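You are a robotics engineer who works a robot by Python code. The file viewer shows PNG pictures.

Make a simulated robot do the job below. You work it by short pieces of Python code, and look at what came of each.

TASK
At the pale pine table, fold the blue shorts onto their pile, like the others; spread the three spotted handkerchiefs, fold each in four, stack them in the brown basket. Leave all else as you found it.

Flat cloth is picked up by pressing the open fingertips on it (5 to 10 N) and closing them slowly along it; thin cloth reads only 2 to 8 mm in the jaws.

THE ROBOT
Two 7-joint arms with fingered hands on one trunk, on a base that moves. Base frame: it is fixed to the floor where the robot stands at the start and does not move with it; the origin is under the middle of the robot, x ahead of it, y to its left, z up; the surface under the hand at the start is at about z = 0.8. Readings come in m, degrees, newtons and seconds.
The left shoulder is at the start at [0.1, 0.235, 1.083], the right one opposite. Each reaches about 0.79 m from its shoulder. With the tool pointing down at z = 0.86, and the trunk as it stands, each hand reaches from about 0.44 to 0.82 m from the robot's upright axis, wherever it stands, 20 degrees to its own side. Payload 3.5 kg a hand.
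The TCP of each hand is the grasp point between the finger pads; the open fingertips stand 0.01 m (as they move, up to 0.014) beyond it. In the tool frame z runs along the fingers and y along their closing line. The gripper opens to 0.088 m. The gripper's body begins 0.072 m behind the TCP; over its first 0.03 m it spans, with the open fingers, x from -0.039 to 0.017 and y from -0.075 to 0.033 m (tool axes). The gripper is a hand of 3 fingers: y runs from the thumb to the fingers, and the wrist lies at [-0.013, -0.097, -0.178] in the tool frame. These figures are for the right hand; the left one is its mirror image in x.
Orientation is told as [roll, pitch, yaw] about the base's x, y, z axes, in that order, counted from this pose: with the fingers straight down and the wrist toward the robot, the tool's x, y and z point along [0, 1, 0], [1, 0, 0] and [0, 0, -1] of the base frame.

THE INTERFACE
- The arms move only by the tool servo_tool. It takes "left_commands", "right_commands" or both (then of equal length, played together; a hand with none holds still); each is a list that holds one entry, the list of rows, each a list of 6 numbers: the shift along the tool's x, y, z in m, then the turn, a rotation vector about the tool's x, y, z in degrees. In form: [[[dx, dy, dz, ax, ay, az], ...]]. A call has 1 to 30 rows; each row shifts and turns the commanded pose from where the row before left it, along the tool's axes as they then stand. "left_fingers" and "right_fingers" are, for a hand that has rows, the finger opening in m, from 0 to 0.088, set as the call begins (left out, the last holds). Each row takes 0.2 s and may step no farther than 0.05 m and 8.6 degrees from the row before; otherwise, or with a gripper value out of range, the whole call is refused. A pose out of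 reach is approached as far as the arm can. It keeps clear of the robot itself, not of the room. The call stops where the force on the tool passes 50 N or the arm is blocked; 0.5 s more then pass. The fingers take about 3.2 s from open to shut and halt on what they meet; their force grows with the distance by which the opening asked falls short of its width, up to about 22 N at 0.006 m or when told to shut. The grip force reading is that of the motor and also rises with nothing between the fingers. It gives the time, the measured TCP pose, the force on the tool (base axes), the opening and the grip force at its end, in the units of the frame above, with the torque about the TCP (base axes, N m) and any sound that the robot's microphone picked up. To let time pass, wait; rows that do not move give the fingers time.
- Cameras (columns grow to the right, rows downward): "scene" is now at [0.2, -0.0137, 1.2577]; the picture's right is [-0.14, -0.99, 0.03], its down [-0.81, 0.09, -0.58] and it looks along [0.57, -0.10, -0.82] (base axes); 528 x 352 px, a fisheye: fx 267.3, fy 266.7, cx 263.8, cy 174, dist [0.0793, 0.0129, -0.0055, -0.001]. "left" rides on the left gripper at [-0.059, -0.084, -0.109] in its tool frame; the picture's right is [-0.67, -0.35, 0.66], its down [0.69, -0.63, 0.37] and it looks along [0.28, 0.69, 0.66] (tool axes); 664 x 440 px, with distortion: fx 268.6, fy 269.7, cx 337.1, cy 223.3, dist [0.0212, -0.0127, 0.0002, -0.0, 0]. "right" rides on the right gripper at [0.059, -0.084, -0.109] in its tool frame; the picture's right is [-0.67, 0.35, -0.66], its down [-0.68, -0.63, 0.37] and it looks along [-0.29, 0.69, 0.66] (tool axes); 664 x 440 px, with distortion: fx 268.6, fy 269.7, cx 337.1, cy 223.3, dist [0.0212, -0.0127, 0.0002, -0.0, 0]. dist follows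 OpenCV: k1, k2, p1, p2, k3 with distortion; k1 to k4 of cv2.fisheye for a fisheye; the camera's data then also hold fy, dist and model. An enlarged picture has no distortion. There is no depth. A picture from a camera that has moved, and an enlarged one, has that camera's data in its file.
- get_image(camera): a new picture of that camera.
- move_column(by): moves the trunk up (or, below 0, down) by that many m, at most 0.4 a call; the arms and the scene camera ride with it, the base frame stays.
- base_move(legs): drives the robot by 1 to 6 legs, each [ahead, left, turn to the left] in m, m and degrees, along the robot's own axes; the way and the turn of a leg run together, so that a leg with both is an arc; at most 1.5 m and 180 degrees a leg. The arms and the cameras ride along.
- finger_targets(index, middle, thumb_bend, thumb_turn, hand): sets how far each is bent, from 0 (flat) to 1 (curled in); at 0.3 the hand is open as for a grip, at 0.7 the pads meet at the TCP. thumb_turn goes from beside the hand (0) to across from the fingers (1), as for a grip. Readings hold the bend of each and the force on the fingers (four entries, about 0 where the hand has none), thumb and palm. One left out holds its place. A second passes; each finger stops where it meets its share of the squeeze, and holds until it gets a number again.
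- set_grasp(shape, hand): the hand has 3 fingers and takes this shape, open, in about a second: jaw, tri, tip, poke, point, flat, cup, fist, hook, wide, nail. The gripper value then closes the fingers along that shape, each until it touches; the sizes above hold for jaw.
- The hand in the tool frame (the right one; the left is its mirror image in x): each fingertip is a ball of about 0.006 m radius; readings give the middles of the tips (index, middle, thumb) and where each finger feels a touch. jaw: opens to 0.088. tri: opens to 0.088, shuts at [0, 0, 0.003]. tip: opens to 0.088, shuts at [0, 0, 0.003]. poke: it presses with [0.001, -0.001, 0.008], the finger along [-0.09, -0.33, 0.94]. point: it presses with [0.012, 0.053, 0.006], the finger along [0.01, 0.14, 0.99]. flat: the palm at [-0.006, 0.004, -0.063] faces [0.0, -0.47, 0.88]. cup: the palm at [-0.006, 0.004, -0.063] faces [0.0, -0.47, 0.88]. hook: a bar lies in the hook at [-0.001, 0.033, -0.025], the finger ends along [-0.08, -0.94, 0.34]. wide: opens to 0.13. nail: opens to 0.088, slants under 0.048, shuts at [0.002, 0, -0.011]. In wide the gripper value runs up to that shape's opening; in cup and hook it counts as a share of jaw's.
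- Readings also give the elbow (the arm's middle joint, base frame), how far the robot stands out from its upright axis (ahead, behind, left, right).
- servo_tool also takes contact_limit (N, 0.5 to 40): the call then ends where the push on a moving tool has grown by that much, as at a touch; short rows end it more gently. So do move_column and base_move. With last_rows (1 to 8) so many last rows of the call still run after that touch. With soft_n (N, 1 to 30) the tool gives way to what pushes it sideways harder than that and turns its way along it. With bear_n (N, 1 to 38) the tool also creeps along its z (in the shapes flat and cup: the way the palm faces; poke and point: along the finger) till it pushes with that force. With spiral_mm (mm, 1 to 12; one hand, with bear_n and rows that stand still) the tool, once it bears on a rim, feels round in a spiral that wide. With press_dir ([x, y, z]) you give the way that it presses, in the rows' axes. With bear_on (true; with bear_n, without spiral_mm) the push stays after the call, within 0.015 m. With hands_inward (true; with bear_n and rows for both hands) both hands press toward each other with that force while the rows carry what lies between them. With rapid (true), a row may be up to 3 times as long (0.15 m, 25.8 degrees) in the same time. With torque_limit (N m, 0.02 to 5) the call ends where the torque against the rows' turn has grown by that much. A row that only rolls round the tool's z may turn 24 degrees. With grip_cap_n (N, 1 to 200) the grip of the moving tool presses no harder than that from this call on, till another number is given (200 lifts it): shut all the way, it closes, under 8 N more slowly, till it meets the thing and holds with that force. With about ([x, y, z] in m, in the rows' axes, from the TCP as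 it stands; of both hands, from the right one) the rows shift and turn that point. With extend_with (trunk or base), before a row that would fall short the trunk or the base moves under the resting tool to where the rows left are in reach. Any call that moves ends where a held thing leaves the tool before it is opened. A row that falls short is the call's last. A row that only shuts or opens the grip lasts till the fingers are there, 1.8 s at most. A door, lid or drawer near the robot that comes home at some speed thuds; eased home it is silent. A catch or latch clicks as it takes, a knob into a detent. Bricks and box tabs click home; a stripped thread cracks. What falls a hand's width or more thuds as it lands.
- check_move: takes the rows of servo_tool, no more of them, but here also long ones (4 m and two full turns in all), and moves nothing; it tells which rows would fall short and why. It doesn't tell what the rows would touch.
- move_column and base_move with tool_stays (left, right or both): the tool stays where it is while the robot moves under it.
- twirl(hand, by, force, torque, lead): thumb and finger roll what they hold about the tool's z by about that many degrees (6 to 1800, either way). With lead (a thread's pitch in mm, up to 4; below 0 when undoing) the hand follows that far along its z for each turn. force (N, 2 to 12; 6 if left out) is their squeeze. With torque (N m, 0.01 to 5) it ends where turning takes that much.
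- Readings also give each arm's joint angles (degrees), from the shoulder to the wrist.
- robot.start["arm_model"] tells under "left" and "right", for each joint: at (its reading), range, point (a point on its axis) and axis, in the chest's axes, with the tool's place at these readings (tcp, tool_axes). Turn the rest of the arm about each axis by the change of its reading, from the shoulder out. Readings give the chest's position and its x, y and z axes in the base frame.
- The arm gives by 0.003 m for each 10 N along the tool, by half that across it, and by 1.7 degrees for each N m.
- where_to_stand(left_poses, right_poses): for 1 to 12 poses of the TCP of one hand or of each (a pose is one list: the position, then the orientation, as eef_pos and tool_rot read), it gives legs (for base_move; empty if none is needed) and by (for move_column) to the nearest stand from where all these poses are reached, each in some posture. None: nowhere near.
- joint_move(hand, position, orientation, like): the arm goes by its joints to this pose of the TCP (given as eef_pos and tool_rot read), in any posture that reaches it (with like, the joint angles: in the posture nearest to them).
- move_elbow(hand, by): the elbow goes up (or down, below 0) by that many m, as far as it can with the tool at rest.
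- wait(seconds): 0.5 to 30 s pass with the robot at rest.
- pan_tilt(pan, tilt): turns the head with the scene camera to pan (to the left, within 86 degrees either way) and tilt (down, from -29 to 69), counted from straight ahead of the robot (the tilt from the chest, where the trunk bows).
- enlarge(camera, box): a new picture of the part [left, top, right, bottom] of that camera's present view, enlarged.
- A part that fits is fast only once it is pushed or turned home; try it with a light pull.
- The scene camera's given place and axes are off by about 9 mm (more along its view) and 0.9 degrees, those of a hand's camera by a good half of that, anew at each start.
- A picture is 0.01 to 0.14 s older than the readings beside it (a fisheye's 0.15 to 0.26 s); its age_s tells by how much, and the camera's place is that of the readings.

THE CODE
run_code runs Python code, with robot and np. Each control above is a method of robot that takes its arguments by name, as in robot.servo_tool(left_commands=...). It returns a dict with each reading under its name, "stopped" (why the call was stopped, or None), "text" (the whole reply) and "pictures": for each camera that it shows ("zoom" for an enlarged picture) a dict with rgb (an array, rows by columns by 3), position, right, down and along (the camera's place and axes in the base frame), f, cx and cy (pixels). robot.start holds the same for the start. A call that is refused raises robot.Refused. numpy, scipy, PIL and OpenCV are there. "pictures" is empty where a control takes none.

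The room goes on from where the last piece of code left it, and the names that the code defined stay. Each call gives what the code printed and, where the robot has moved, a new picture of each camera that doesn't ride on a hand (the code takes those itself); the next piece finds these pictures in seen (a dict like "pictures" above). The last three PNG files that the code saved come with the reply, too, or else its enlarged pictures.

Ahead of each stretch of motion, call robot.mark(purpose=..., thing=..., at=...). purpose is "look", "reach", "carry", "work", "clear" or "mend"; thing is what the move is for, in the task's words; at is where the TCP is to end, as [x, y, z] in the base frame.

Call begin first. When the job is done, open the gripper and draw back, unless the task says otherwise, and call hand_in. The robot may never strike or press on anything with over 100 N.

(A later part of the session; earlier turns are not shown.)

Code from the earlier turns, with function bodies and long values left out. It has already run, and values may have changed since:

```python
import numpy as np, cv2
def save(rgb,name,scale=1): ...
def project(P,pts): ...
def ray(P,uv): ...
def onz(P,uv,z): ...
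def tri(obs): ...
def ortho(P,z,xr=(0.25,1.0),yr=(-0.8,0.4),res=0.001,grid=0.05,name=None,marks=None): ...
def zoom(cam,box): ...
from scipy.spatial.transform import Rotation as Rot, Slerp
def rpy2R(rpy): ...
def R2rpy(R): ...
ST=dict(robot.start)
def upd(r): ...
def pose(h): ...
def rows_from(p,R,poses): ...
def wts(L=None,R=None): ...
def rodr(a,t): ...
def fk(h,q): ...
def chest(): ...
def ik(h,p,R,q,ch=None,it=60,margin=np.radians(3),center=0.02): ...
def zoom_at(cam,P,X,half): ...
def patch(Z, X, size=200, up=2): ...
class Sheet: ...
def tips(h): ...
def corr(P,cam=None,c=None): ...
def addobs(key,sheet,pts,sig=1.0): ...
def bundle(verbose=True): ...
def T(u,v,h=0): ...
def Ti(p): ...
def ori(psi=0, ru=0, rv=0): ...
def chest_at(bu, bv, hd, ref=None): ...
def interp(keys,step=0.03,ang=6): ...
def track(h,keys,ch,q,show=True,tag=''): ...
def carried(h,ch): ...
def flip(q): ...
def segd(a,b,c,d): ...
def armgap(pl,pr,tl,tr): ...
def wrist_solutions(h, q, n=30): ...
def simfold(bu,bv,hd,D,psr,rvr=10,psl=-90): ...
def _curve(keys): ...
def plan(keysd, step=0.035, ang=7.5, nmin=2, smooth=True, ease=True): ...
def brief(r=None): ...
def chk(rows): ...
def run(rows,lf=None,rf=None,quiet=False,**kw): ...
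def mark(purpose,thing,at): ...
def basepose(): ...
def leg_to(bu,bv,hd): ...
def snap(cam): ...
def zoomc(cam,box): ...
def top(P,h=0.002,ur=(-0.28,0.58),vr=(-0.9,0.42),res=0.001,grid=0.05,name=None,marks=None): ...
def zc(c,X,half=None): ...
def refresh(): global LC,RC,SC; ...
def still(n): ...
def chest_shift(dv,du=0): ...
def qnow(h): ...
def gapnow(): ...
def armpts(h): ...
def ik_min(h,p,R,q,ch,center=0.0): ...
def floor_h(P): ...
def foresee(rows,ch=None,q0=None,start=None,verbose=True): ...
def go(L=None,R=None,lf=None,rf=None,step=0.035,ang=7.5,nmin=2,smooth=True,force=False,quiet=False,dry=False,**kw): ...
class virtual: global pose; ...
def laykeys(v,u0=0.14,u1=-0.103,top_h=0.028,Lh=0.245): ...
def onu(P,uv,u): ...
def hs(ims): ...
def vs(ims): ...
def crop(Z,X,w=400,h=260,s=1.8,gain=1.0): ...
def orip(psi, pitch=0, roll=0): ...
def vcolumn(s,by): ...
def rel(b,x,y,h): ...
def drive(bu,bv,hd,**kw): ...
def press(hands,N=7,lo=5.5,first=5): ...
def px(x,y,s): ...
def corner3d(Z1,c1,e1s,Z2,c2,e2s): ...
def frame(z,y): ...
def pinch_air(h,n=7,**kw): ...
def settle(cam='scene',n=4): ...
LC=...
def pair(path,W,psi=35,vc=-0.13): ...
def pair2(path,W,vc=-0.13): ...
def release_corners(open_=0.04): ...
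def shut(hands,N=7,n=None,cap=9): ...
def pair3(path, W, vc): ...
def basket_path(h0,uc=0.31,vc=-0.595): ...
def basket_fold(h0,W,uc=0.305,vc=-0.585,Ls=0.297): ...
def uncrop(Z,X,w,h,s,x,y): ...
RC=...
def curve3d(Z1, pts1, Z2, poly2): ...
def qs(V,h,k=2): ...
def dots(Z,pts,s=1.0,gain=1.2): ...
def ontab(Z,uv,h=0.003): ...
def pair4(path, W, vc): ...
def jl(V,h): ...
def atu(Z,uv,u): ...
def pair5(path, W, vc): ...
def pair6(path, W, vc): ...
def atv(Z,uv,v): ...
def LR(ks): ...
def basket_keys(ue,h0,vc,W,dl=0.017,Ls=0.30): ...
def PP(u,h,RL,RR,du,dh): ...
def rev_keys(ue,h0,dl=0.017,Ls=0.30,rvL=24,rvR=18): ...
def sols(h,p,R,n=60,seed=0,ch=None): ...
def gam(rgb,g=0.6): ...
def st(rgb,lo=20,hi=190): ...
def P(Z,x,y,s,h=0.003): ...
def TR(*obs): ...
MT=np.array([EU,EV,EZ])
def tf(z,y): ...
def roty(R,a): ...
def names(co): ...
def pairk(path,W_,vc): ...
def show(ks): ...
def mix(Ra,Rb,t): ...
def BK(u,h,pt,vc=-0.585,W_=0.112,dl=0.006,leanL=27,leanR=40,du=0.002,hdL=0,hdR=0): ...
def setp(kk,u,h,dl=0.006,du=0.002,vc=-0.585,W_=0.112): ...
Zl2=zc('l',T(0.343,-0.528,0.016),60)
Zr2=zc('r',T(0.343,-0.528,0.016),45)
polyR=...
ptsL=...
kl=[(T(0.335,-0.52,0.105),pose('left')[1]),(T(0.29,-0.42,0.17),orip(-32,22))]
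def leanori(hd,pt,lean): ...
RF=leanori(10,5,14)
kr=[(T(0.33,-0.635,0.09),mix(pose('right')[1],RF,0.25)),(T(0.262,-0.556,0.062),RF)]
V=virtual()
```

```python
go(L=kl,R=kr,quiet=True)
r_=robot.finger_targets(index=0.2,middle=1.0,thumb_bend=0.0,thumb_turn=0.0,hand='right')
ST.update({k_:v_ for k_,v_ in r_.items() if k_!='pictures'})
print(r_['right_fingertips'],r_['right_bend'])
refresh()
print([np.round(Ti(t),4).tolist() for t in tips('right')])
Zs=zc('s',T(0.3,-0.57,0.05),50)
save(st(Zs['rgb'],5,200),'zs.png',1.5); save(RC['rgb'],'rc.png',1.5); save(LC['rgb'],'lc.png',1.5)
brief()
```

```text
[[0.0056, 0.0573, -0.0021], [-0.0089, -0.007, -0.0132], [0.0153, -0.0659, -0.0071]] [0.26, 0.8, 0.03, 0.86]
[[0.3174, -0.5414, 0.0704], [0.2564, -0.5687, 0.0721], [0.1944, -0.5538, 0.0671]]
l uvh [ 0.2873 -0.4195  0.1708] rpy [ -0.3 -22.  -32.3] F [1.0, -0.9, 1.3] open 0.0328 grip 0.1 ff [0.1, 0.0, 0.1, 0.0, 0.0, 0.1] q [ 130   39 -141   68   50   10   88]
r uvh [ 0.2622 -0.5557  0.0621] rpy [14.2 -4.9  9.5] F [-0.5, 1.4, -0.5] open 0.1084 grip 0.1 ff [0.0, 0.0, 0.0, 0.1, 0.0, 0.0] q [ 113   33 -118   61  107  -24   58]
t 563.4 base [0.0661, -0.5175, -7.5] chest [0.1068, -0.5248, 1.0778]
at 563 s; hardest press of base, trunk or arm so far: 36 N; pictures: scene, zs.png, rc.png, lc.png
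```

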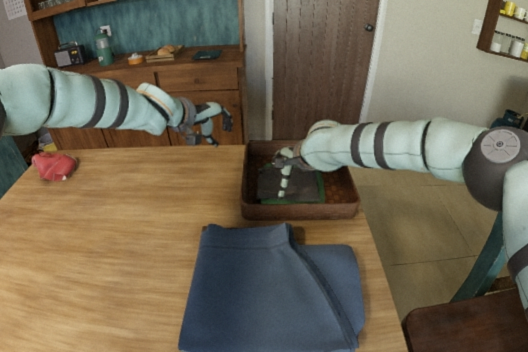

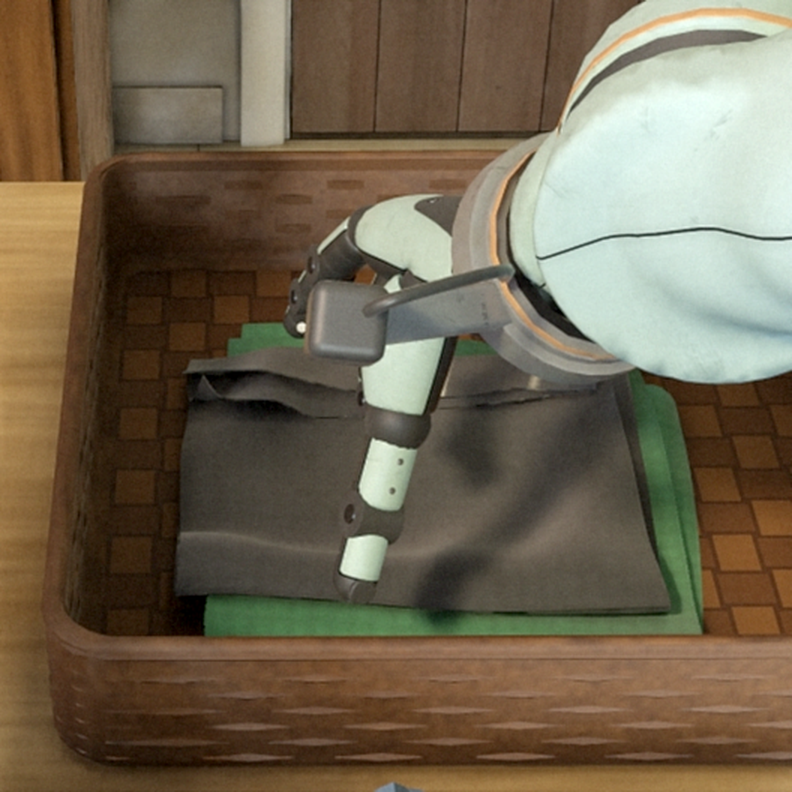

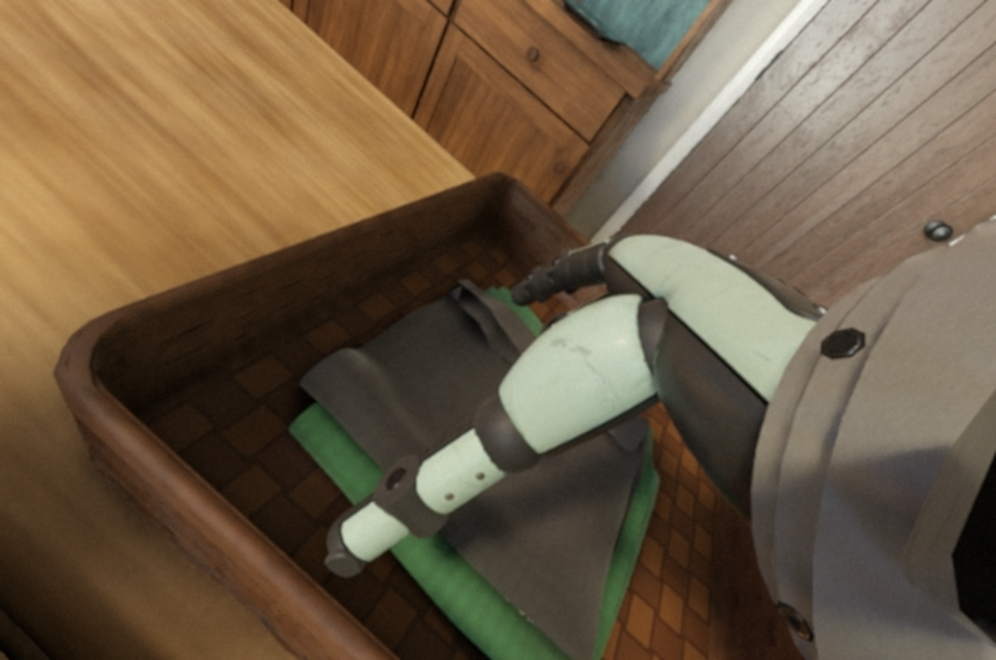

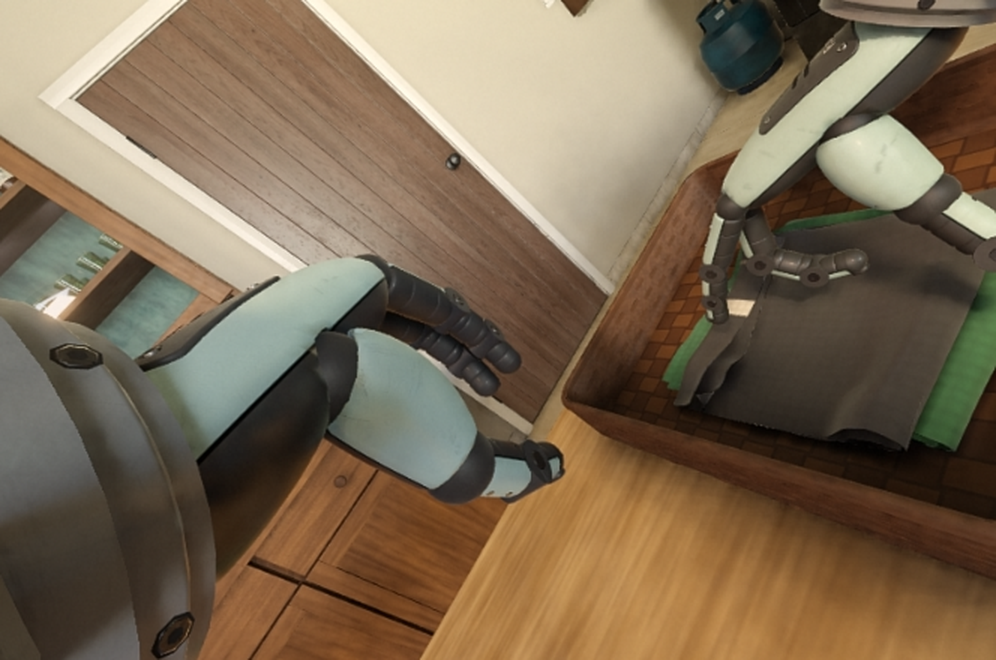

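```python
r_=robot.wait(seconds=1.0)
ST.update({k_:v_ for k_,v_ in r_.items() if k_!='pictures'})
print(r_['right_fingertips'],r_['right_bend'],r_['right_finger forces'])
refresh()
print([np.round(Ti(t),4).tolist() for t in tips('right')])
save(LC['rgb'],'lc.png',1.5)
```

```text
[[0.0056, 0.0573, -0.0021], [-0.0084, -0.0173, -0.0287], [0.027, -0.0662, -0.009]] [0.26, 0.89, 0.05, 0.77] [0.1, 0.0, 0.1, 0.1, 0.0, 0.0]
[[0.3174, -0.5415, 0.0706], [0.2456, -0.574, 0.0865], [0.1919, -0.5433, 0.0719]]
at 564 s; hardest press of base, trunk or arm so far: 36 N; pictures: scene, lc.png
```

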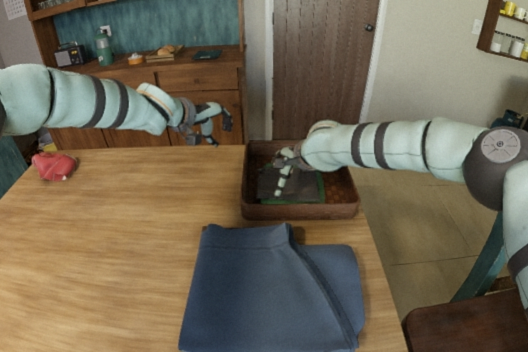

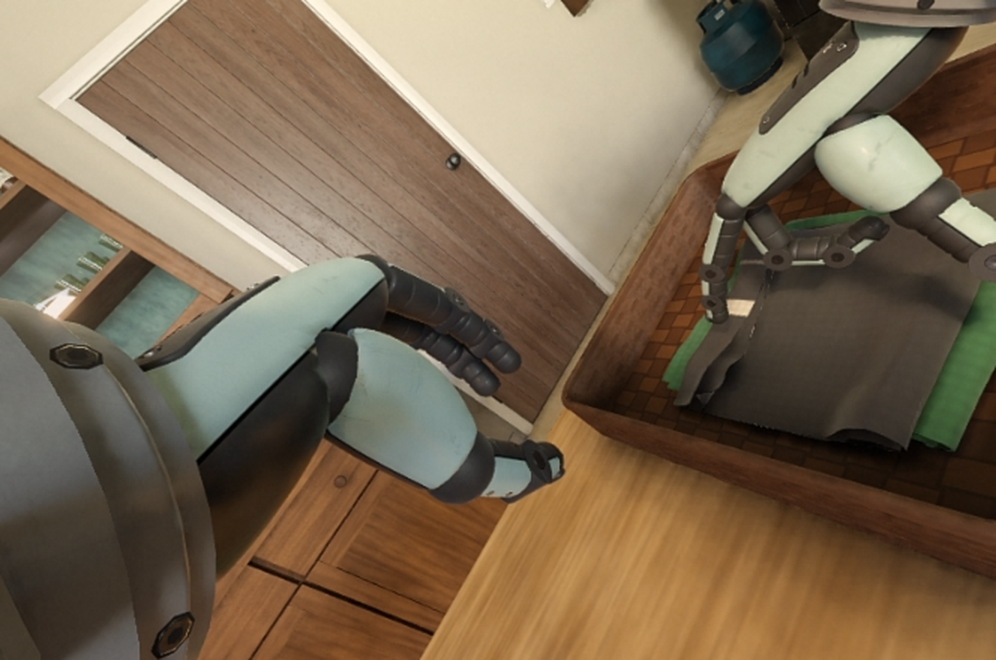

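```python
r_=robot.set_grasp(shape='point',hand='right')
ST.update({k_:v_ for k_,v_ in r_.items() if k_!='pictures'})
print(r_['right_fingertips'],r_['right_bend'],r_['time'])
refresh()
print([np.round(Ti(t),4).tolist() for t in tips('right')])
save(LC['rgb'],'lc.png',1.5); save(RC['rgb'],'rc.png',1.5)
```

```text
[[0.0122, 0.054, 0.0005], [-0.0081, -0.0056, -0.0445], [0.0156, 0.0281, -0.023]] [0.27, 0.97, 1.0, 0.58] 566.0
[[0.3131, -0.5351, 0.0694], [0.2564, -0.5758, 0.1028], [0.2861, -0.5422, 0.0907]]
at 566 s; hardest press of base, trunk or arm so far: 36 N; pictures: scene, lc.png, rc.png
```

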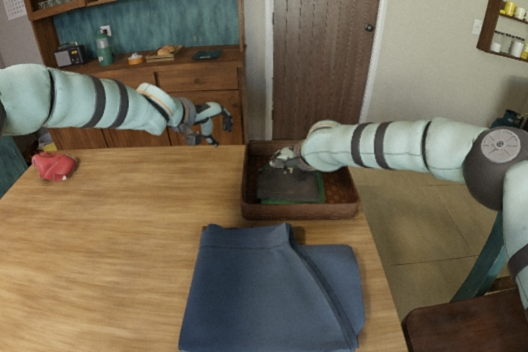

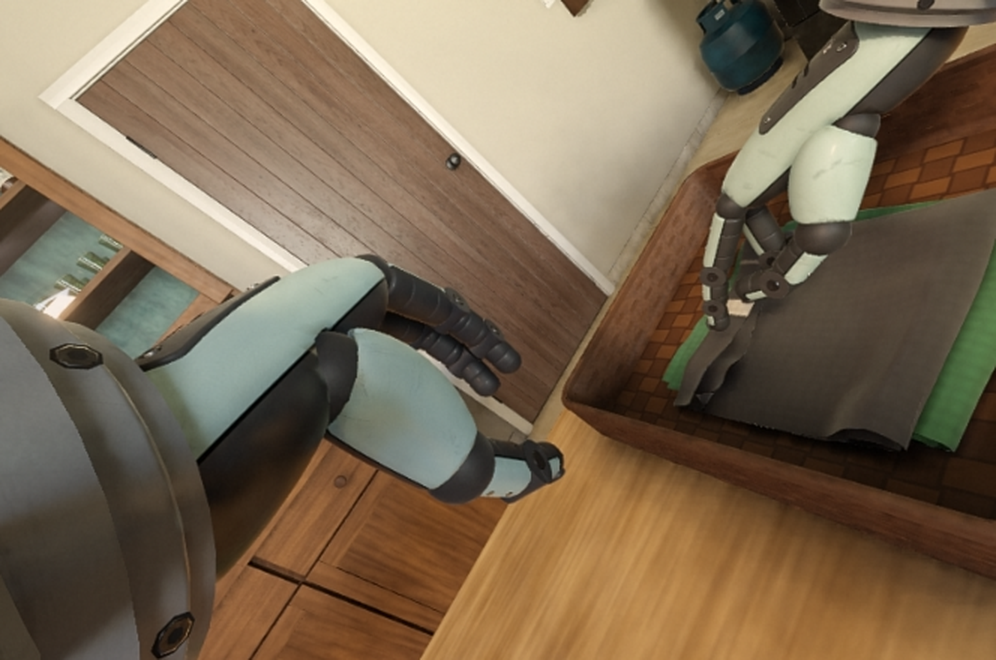

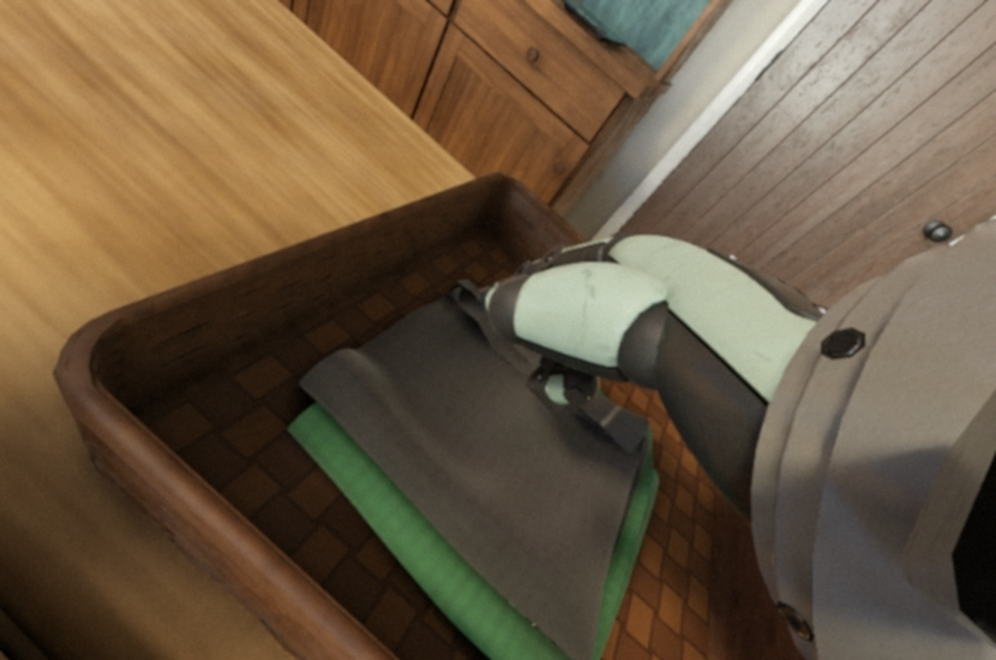

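```python
IT=np.array(ST['right_fingertips'][0])
def IP(u,v,h,R): return (T(u,v,h)-R@IT,R)
RF=leanori(10,7,14)
mark('mend','gray spotted handkerchief',IP(0.324,-0.531,0.02,RF)[0])
k_=[IP(0.321,-0.5315,0.035,RF),IP(0.324,-0.531,0.0205,RF)]
p_,R_=k_[-1]; print('cam',np.round(Ti(p_+R_@np.array([0.059,-0.084,-0.109])),3),'wrist',np.round(Ti(p_+R_@np.array([-0.013,-0.097,-0.178])),3))
go(R=k_,step=0.012,dry=True)
```

```text
cam [ 0.172 -0.539  0.12 ] wrist [ 0.168 -0.627  0.168]
foresee {'left': {'arm': 0.299, 'cam': 0.171, 'err': np.float64(0.0), 'q': [129, 38, -142, 67, 50, 12, 89], 'elb': [-0.09, -0.25, 0.42]}, 'right': {'arm': 0.098, 'cam': 0.05, 'err': np.float64(0.0), 'q': [105, 27, -117, 51, 105, -19, 54], 'elb': [-0.06, -0.75, 0.29]}} gap 0.108
6 rows: every row is in reach
at 566 s; hardest press of base, trunk or arm so far: 36 N; pictures: scene
```

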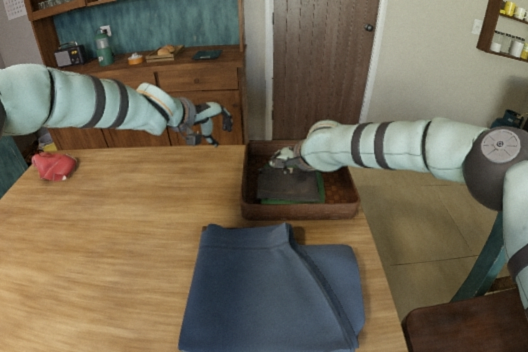

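```python
go(R=k_,step=0.012,quiet=True)
refresh()
Zl=zc('l',T(0.338,-0.53,0.016),32)
save(st(Zl['rgb'],5,150),'zl.png',1.5)
Zr=zc('r',T(0.33,-0.53,0.016),60); save(st(Zr['rgb'],5,150),'zr.png',1.3)
brief(); print([np.round(Ti(t),4).tolist() for t in tips('right')], np.round(Ti(Zl['position']),3))
```

```text
l uvh [ 0.2872 -0.4194  0.171 ] rpy [ -0.3 -22.1 -32.2] F [1.1, -0.9, 1.2] open 0.0328 grip 0.1 ff [0.0, 0.0, 0.1, 0.1, 0.0, 0.1] q [ 130   39 -141   68   50   10   88]
r uvh [ 0.2742 -0.5521  0.0116] rpy [13.9 -6.7 10.3] F [-1.1, 0.2, 2.7] open 0.0 grip 0.0 ff [0.0, 0.0, 0.1, 0.0, 0.0, 0.0] q [ 106   28 -117   53  103  -20   56]
t 567.6 base [0.0661, -0.5175, -7.5] chest [0.1068, -0.5247, 1.0779]
[[0.3224, -0.5324, 0.0202], [0.2667, -0.5736, 0.0548], [0.2952, -0.5391, 0.0393]] [ 0.15  -0.405  0.245]
at 568 s; hardest press of base, trunk or arm so far: 36 N; pictures: scene, zl.png, zr.png
```

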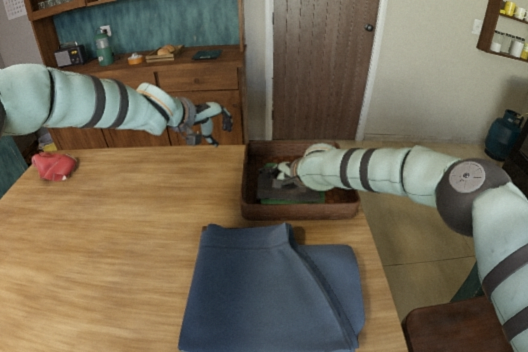

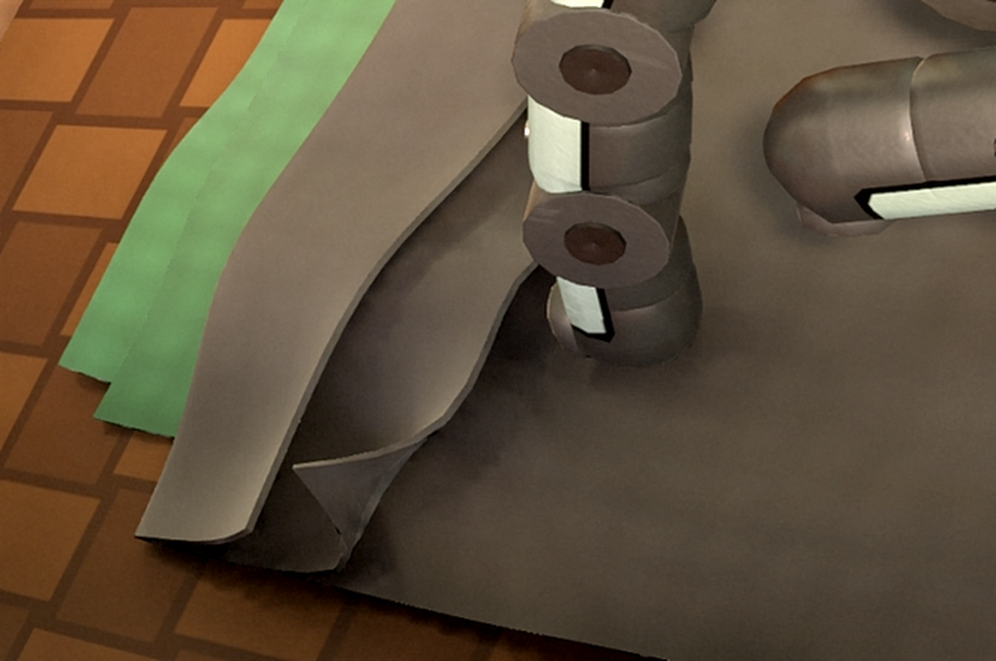

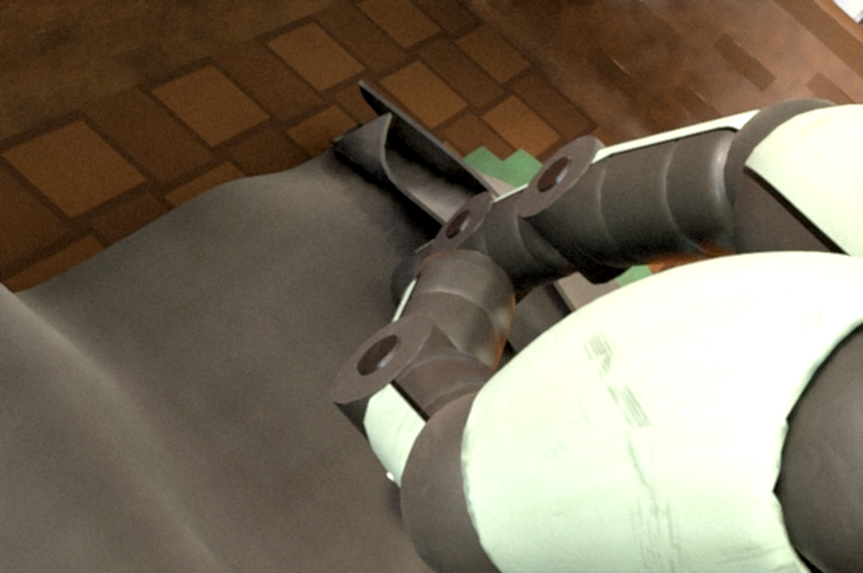

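```python
print('F tip',TR((Zl2,px(315,395,1.5)),(Zr2,px(282,190,1.5)),(Zl,px(294,466,1.5))))
print('G tip',TR((Zl2,px(261,433,1.5)),(Zr2,px(300,170,1.5)),(Zl,px(250,531,1.5))))
print('fold end',TR((Zl2,px(284,345,1.5)),(Zr2,px(468,96,1.5)),(Zl,px(136,537,1.5))))
polyS=[px(x,y,1.5) for x,y in [(420,440),(447,415),(470,385),(485,350),(500,312),(518,283),(537,263)]]
ptsR=[px(x,y,1.5) for x,y in [(275,320),(330,333),(380,341),(430,352),(480,372),(540,400),(610,435)]]
for o_ in curve3d(Zr2,ptsR,Zl,polyS): print(o_)
print('tip proj',project(Zl,np.array([tips('right')[0]]))*1.5)
```

```text
F tip (array([ 0.3465, -0.5079,  0.024 ]), [[-2.3, -0.0], [-0.2, 6.5], [-3.8, -2.2]])
G tip (array([ 0.3529, -0.5012,  0.0192]), [[10.6, -7.0], [-14.7, 4.4], [-10.5, 2.0]])
fold end (array([ 0.3737, -0.5027,  0.0102]), [[-2.1, 0.4], [-0.1, 6.6], [-4.5, -2.9]])
(array([ 0.3362, -0.5146,  0.0211]), 0.5)
(array([ 0.3378, -0.5174,  0.0184]), 1.1)
(array([ 0.3405, -0.5189,  0.0148]), 1.2)
(array([ 0.3421, -0.5217,  0.0122]), 0.3)
(array([ 0.3373, -0.5311,  0.0176]), 0.0)
(array([ 0.3356, -0.5376,  0.0175]), 2.2)
(array([ 0.3383, -0.5406,  0.0104]), 19.6)
tip proj [[633.8395 303.1855]]
at 568 s; hardest press of base, trunk or arm so far: 36 N; pictures: none, as the robot has not moved
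```

```python
go(R=[IP(0.3255,-0.5285,0.0172,RF)],nmin=3,quiet=True)
run(still(['right'],3) if False else None) if False else None
brief(); print([np.round(Ti(t),4).tolist() for t in tips('right')],ST.get('right_touch'))
refresh()
Zl=zc('l',T(0.338,-0.53,0.016),32)
save(st(Zl['rgb'],5,150),'zl.png',1.5)
```

```text
l uvh [ 0.2871 -0.4194  0.171 ] rpy [ -0.3 -22.1 -32.2] F [1.0, -0.9, 1.2] open 0.0328 grip 0.1 ff [0.1, 0.1, 0.1, 0.0, 0.0, 0.0] q [ 130   39 -141   68   50   10   88]
r uvh [ 0.2755 -0.5497  0.0084] rpy [13.8 -7.2 10.2] F [-0.6, -1.2, 3.4] open 0.0 grip 0.0 ff [0.0, 0.1, 0.0, 0.0, 0.0, 0.0] q [ 106   27 -117   52  102  -19   56]
t 568.5 base [0.0661, -0.5175, -7.5] chest [0.1066, -0.5248, 1.0779]
[[0.3253, -0.5285, 0.0172], [0.2676, -0.5713, 0.0515], [0.2962, -0.5367, 0.0362]] [None, None, [0.0014, -0.013, 0.0111]]
at 569 s; hardest press of base, trunk or arm so far: 36 N; pictures: scene, zl.png
```

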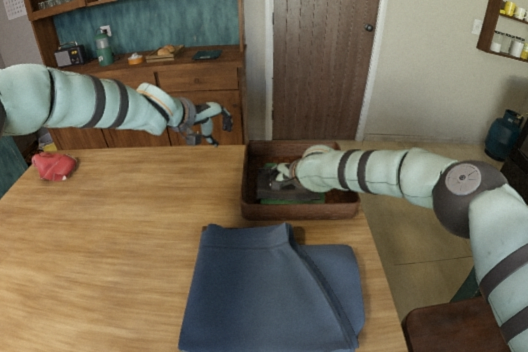

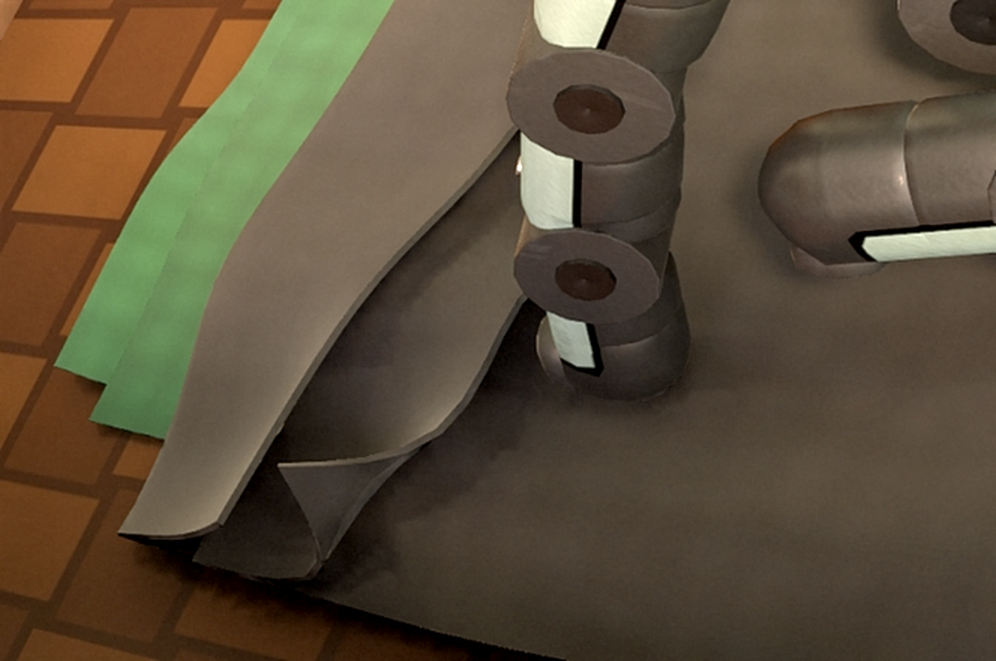

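```python
k_=[IP(0.3265,-0.5285,0.0184,RF),IP(0.336,-0.5275,0.0184,RF),IP(0.345,-0.5275,0.024,leanori(10,9,14)),IP(0.355,-0.528,0.031,leanori(10,11,14))]
go(R=k_,step=0.005,quiet=True)
refresh()
Zl=zc('l',T(0.35,-0.56,0.02),55)
save(st(Zl['rgb'],5,150),'zl.png',1.5)
Zr=zc('r',T(0.345,-0.57,0.016),150); save(st(Zr['rgb'],5,150),'zr.png',1.3)
brief(); print([np.round(Ti(t),4).tolist() for t in tips('right')])
```

```text
l uvh [ 0.2873 -0.4194  0.1709] rpy [ -0.3 -22.1 -32.2] F [1.1, -0.9, 1.2] open 0.0328 grip 0.0 ff [0.1, 0.0, 0.0, 0.0, 0.0, 0.0] q [ 130   39 -141   68   50   10   88]
r uvh [ 0.3052 -0.5489  0.0186] rpy [ 14.1 -10.8  10. ] F [-0.6, 1.1, -1.4] open 0.0 grip 0.1 ff [0.0, 0.0, 0.0, 0.0, 0.0, 0.0] q [ 101   24 -108   40  107  -22   43]
t 571.5 base [0.0661, -0.5175, -7.5] chest [0.1068, -0.5247, 1.0779]
[[0.3526, -0.5286, 0.0309], [0.2946, -0.5711, 0.0608], [0.3242, -0.5365, 0.0479]]
at 572 s; hardest press of base, trunk or arm so far: 36 N; pictures: scene, zl.png, zr.png
```

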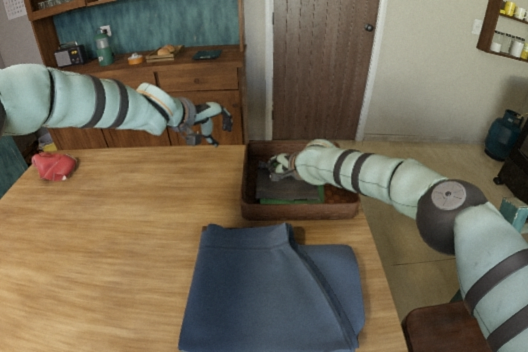

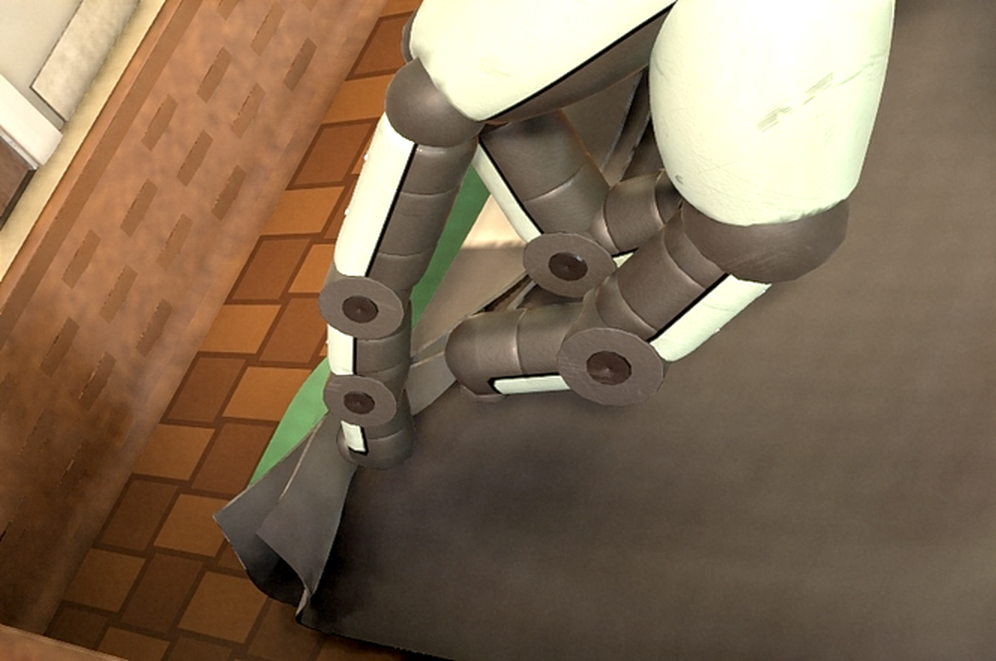

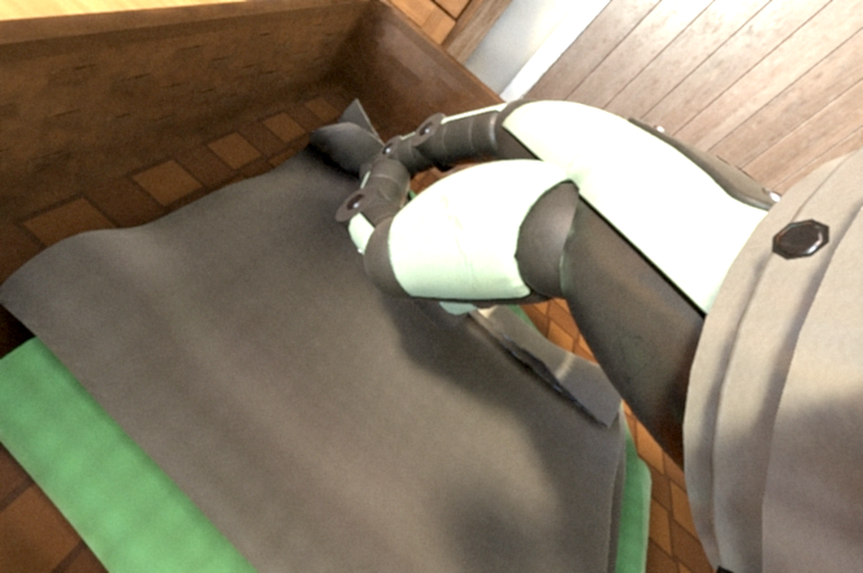

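```python
k_=[IP(0.373,-0.53,0.029,leanori(10,14,15)),IP(0.391,-0.538,0.023,leanori(8,17,16)),IP(0.39,-0.565,0.0215,leanori(5,18,17))]
go(R=k_,step=0.007,dry=True)
go(R=k_,step=0.007,quiet=True)
refresh()
Zl=zc('l',T(0.365,-0.57,0.02),55)
save(st(Zl['rgb'],5,150),'zl.png',1.5)
Zr=zc('r',T(0.35,-0.58,0.016),170); save(st(Zr['rgb'],5,150),'zr.png',1.3)
Zs=zc('s',T(0.32,-0.58,0.02),40); save(st(Zs['rgb'],5,170),'zs.png',1.5)
brief(); print([np.round(Ti(t),4).tolist() for t in tips('right')])
```

```text
foresee {'left': {'arm': 0.299, 'cam': 0.171, 'err': np.float64(0.0), 'q': [129, 38, -142, 67, 50, 11, 89], 'elb': [-0.09, -0.24, 0.42]}, 'right': {'arm': 0.06, 'cam': 0.021, 'err': np.float64(0.009), 'q': [90, 13, -87, 11, 122, -20, 4], 'elb': [-0.07, -0.7, 0.21]}} gap 0.114
14 rows: right hand would fall short: row 7 (row 7: the arm is stretched; short by 0.006 m and 1.0 degrees; another posture of the arm reaches the last pose; with extend_with the robot looks for a place from which the rows are in reach)
foresee {'left': {'arm': 0.299, 'cam': 0.171, 'err': np.float64(0.0), 'q': [129, 38, -142, 67, 50, 11, 89], 'elb': [-0.09, -0.24, 0.42]}, 'right': {'arm': 0.06, 'cam': 0.021, 'err': np.float64(0.009), 'q': [90, 13, -87, 11, 122, -20, 4], 'elb': [-0.07, -0.7, 0.21]}} gap 0.114
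14 rows: right hand would fall short: row 7 (row 7: the arm is stretched; short by 0.006 m and 1.0 degrees; another posture of the arm reaches the last pose; with extend_with the robot looks for a place from which the rows are in reach)
Traceback (most recent call last):
  File "code285", line 3, in <module>
    go(R=k_,step=0.007,quiet=True)
    ~~^^^^^^^^^^^^^^^^^^^^^^^^^^^^
  File "code31", line 47, in go
    if not(ok and ok2) and not force: raise RuntimeError('not run: reach or clearance')
                                      ^^^^^^^^^^^^^^^^^^^^^^^^^^^^^^^^^^^^^^^^^^^^^^^^^
RuntimeError: not run: reach or clearance
at 572 s; hardest press of base, trunk or arm so far: 36 N; pictures: scene
```

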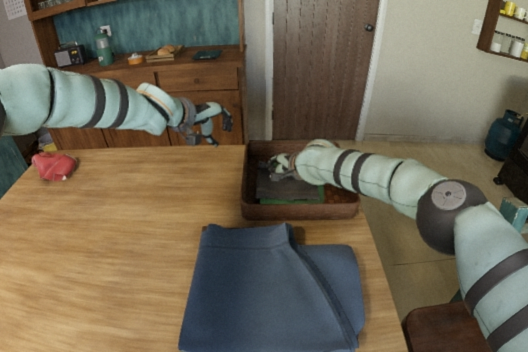

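```python
k_=[IP(0.372,-0.53,0.029,leanori(3,14,15)),IP(0.386,-0.539,0.023,leanori(-3,17,15)),IP(0.386,-0.565,0.0215,leanori(-5,16,14))]
go(R=k_,step=0.007,dry=True)
p_,R_=k_[1]; print('cam',np.round(Ti(p_+R_@np.array([0.059,-0.084,-0.109])),3),'wrist',np.round(Ti(p_+R_@np.array([-0.013,-0.097,-0.178])),3),'thumb',np.round(Ti(p_+R_@np.array(ST['right_fingertips'][2])),3))
```

```text
foresee {'left': {'arm': 0.299, 'cam': 0.171, 'err': np.float64(0.0), 'q': [129, 38, -142, 67, 50, 11, 89], 'elb': [-0.09, -0.24, 0.42]}, 'right': {'arm': 0.068, 'cam': 0.025, 'err': np.float64(0.0), 'q': [100, 15, -126, 28, 94, -18, 78], 'elb': [-0.06, -0.7, 0.24]}} gap 0.098
19 rows: every row is in reach
cam [ 0.221 -0.513  0.095] wrist [ 0.19  -0.599  0.137] thumb [ 0.353 -0.541  0.036]
at 572 s; hardest press of base, trunk or arm so far: 36 N; pictures: scene
```

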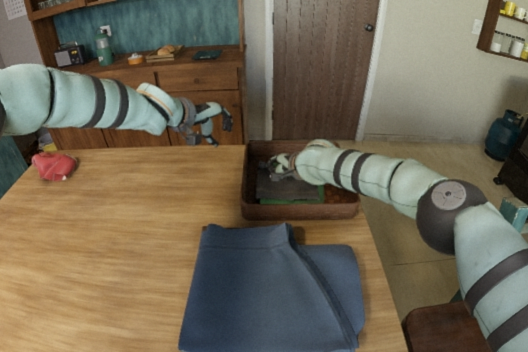

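```python
go(R=k_,step=0.009,quiet=True,force=True)
refresh()
Zl=zc('l',T(0.365,-0.57,0.02),55)
save(st(Zl['rgb'],5,150),'zl.png',1.5)
Zr=zc('r',T(0.35,-0.58,0.016),170); save(st(Zr['rgb'],5,150),'zr.png',1.3)
Zs=zc('s',T(0.32,-0.58,0.02),40); save(st(Zs['rgb'],5,170),'zs.png',1.5)
brief(); print([np.round(Ti(t),4).tolist() for t in tips('right')])
```

```text
foresee {'left': {'arm': 0.299, 'cam': 0.171, 'err': np.float64(0.0), 'q': [129, 38, -142, 67, 50, 11, 89], 'elb': [-0.09, -0.24, 0.42]}, 'right': {'arm': 0.068, 'cam': 0.025, 'err': np.float64(0.0), 'q': [100, 15, -126, 28, 94, -18, 78], 'elb': [-0.06, -0.7, 0.24]}} gap 0.098
l uvh [ 0.2873 -0.4192  0.1708] rpy [ -0.3 -22.1 -32.2] F [1.2, -1.4, 1.7] open 0.0328 grip 0.1 ff [0.0, 0.0, 0.1, 0.0, 0.0, 0.0] q [ 130   40 -142   68   50   10   88]
r uvh [ 0.3337 -0.5722  0.004 ] rpy [ 14.3 -16.5  -5.4] F [0.2, 1.2, 0.2] open 0.0 grip 0.0 ff [0.0, 0.0, 0.0, 0.1, 0.0, 0.0] q [ 101   18 -120   34   77  -21   91]
t 575.3 base [0.0661, -0.5175, -7.5] chest [0.1073, -0.5246, 1.0769]
[[0.3833, -0.5651, 0.0212], [0.3135, -0.5906, 0.0445], [0.3523, -0.5651, 0.0352]]
at 575 s; hardest press of base, trunk or arm so far: 36 N; pictures: scene, zl.png, zr.png, zs.png
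```

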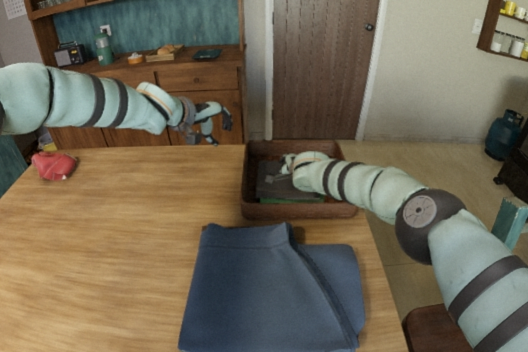

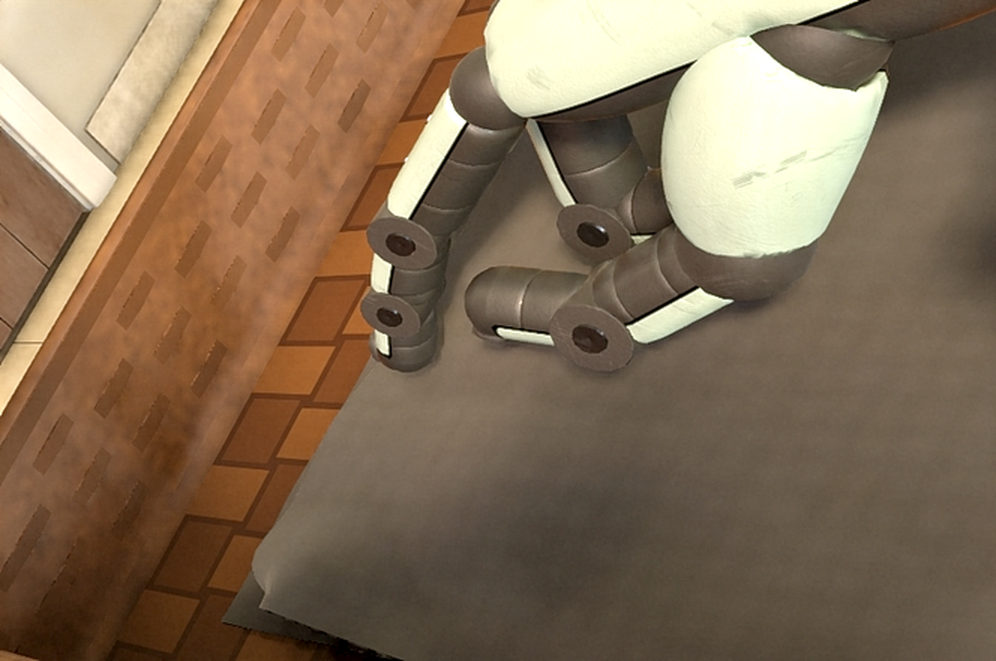

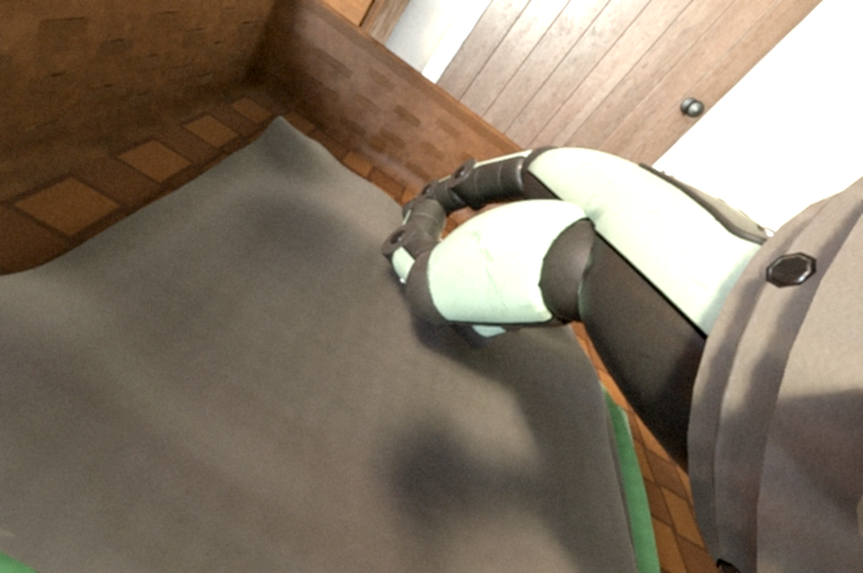

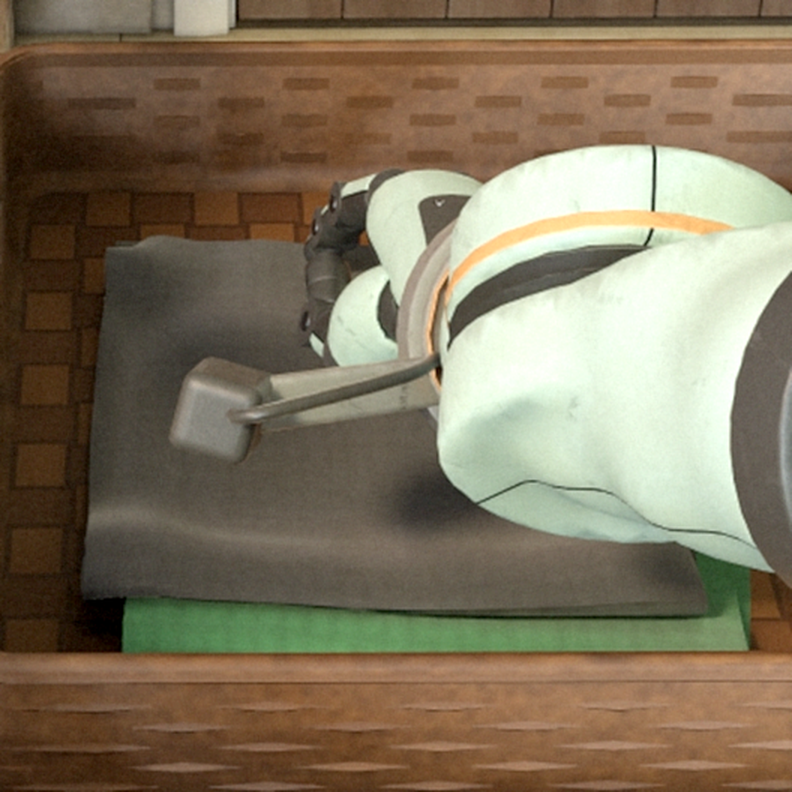

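```python
mark('clear','gray spotted handkerchief',T(0.12,-0.68,0.2))
kr=[IP(0.378,-0.568,0.06,leanori(-2,14,14)),(T(0.24,-0.66,0.15),orip(25,18)),(T(0.13,-0.70,0.21),orip(35,25))]
kl=[(T(0.275,-0.41,0.178),orip(-32,22)),(T(0.21,-0.37,0.2),orip(-32,24)),(T(0.15,-0.33,0.21),orip(-32,25))]
go(L=kl,R=kr,quiet=True,force=True)
r_=robot.set_grasp(shape='jaw',hand='right')
ST.update({k_:v_ for k_,v_ in r_.items() if k_!='pictures'})
refresh()
Zs=zc('s',T(0.31,-0.59,0.02),42); save(st(Zs['rgb'],5,170),'zs.png',1.8)
Zr=zc('r',T(0.31,-0.59,0.015),90); save(st(Zr['rgb'],5,170),'zr.png',1.4)
Zl=zc('l',T(0.31,-0.59,0.015),70); save(st(Zl['rgb'],5,170),'zl.png',1.4)
brief()
```

```text
foresee {'left': {'arm': 0.3, 'cam': 0.172, 'err': np.float64(0.0), 'q': [137, 78, -130, 110, 44, -11, 81], 'elb': [-0.19, -0.08, 0.44]}, 'right': {'arm': 0.076, 'cam': 0.033, 'err': np.float64(0.0), 'q': [133, 82, -124, 113, 61, -11, 60], 'elb': [-0.21, -0.97, 0.43]}} gap 0.108
l uvh [ 0.149  -0.331   0.2097] rpy [  0.3 -24.8 -32. ] F [0.9, -1.2, 0.3] open 0.0328 grip 0.1 ff [0.0, 0.1, 0.1, 0.0, 0.0, 0.0] q [ 138   78 -130  111   46  -12   80]
r uvh [ 0.1304 -0.7006  0.2105] rpy [ -0.1 -24.9  35.2] F [0.3, 1.5, -0.9] open 0.0799 grip 0.1 ff [0.1, 0.0, 0.0, 0.0, 0.0, 0.0] q [ 135   82 -126  114   61  -10   60]
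t 579.9 base [0.0661, -0.5175, -7.5] chest [0.1056, -0.5249, 1.0771]
at 580 s; hardest press of base, trunk or arm so far: 36 N; pictures: scene, zs.png, zr.png, zl.png
```

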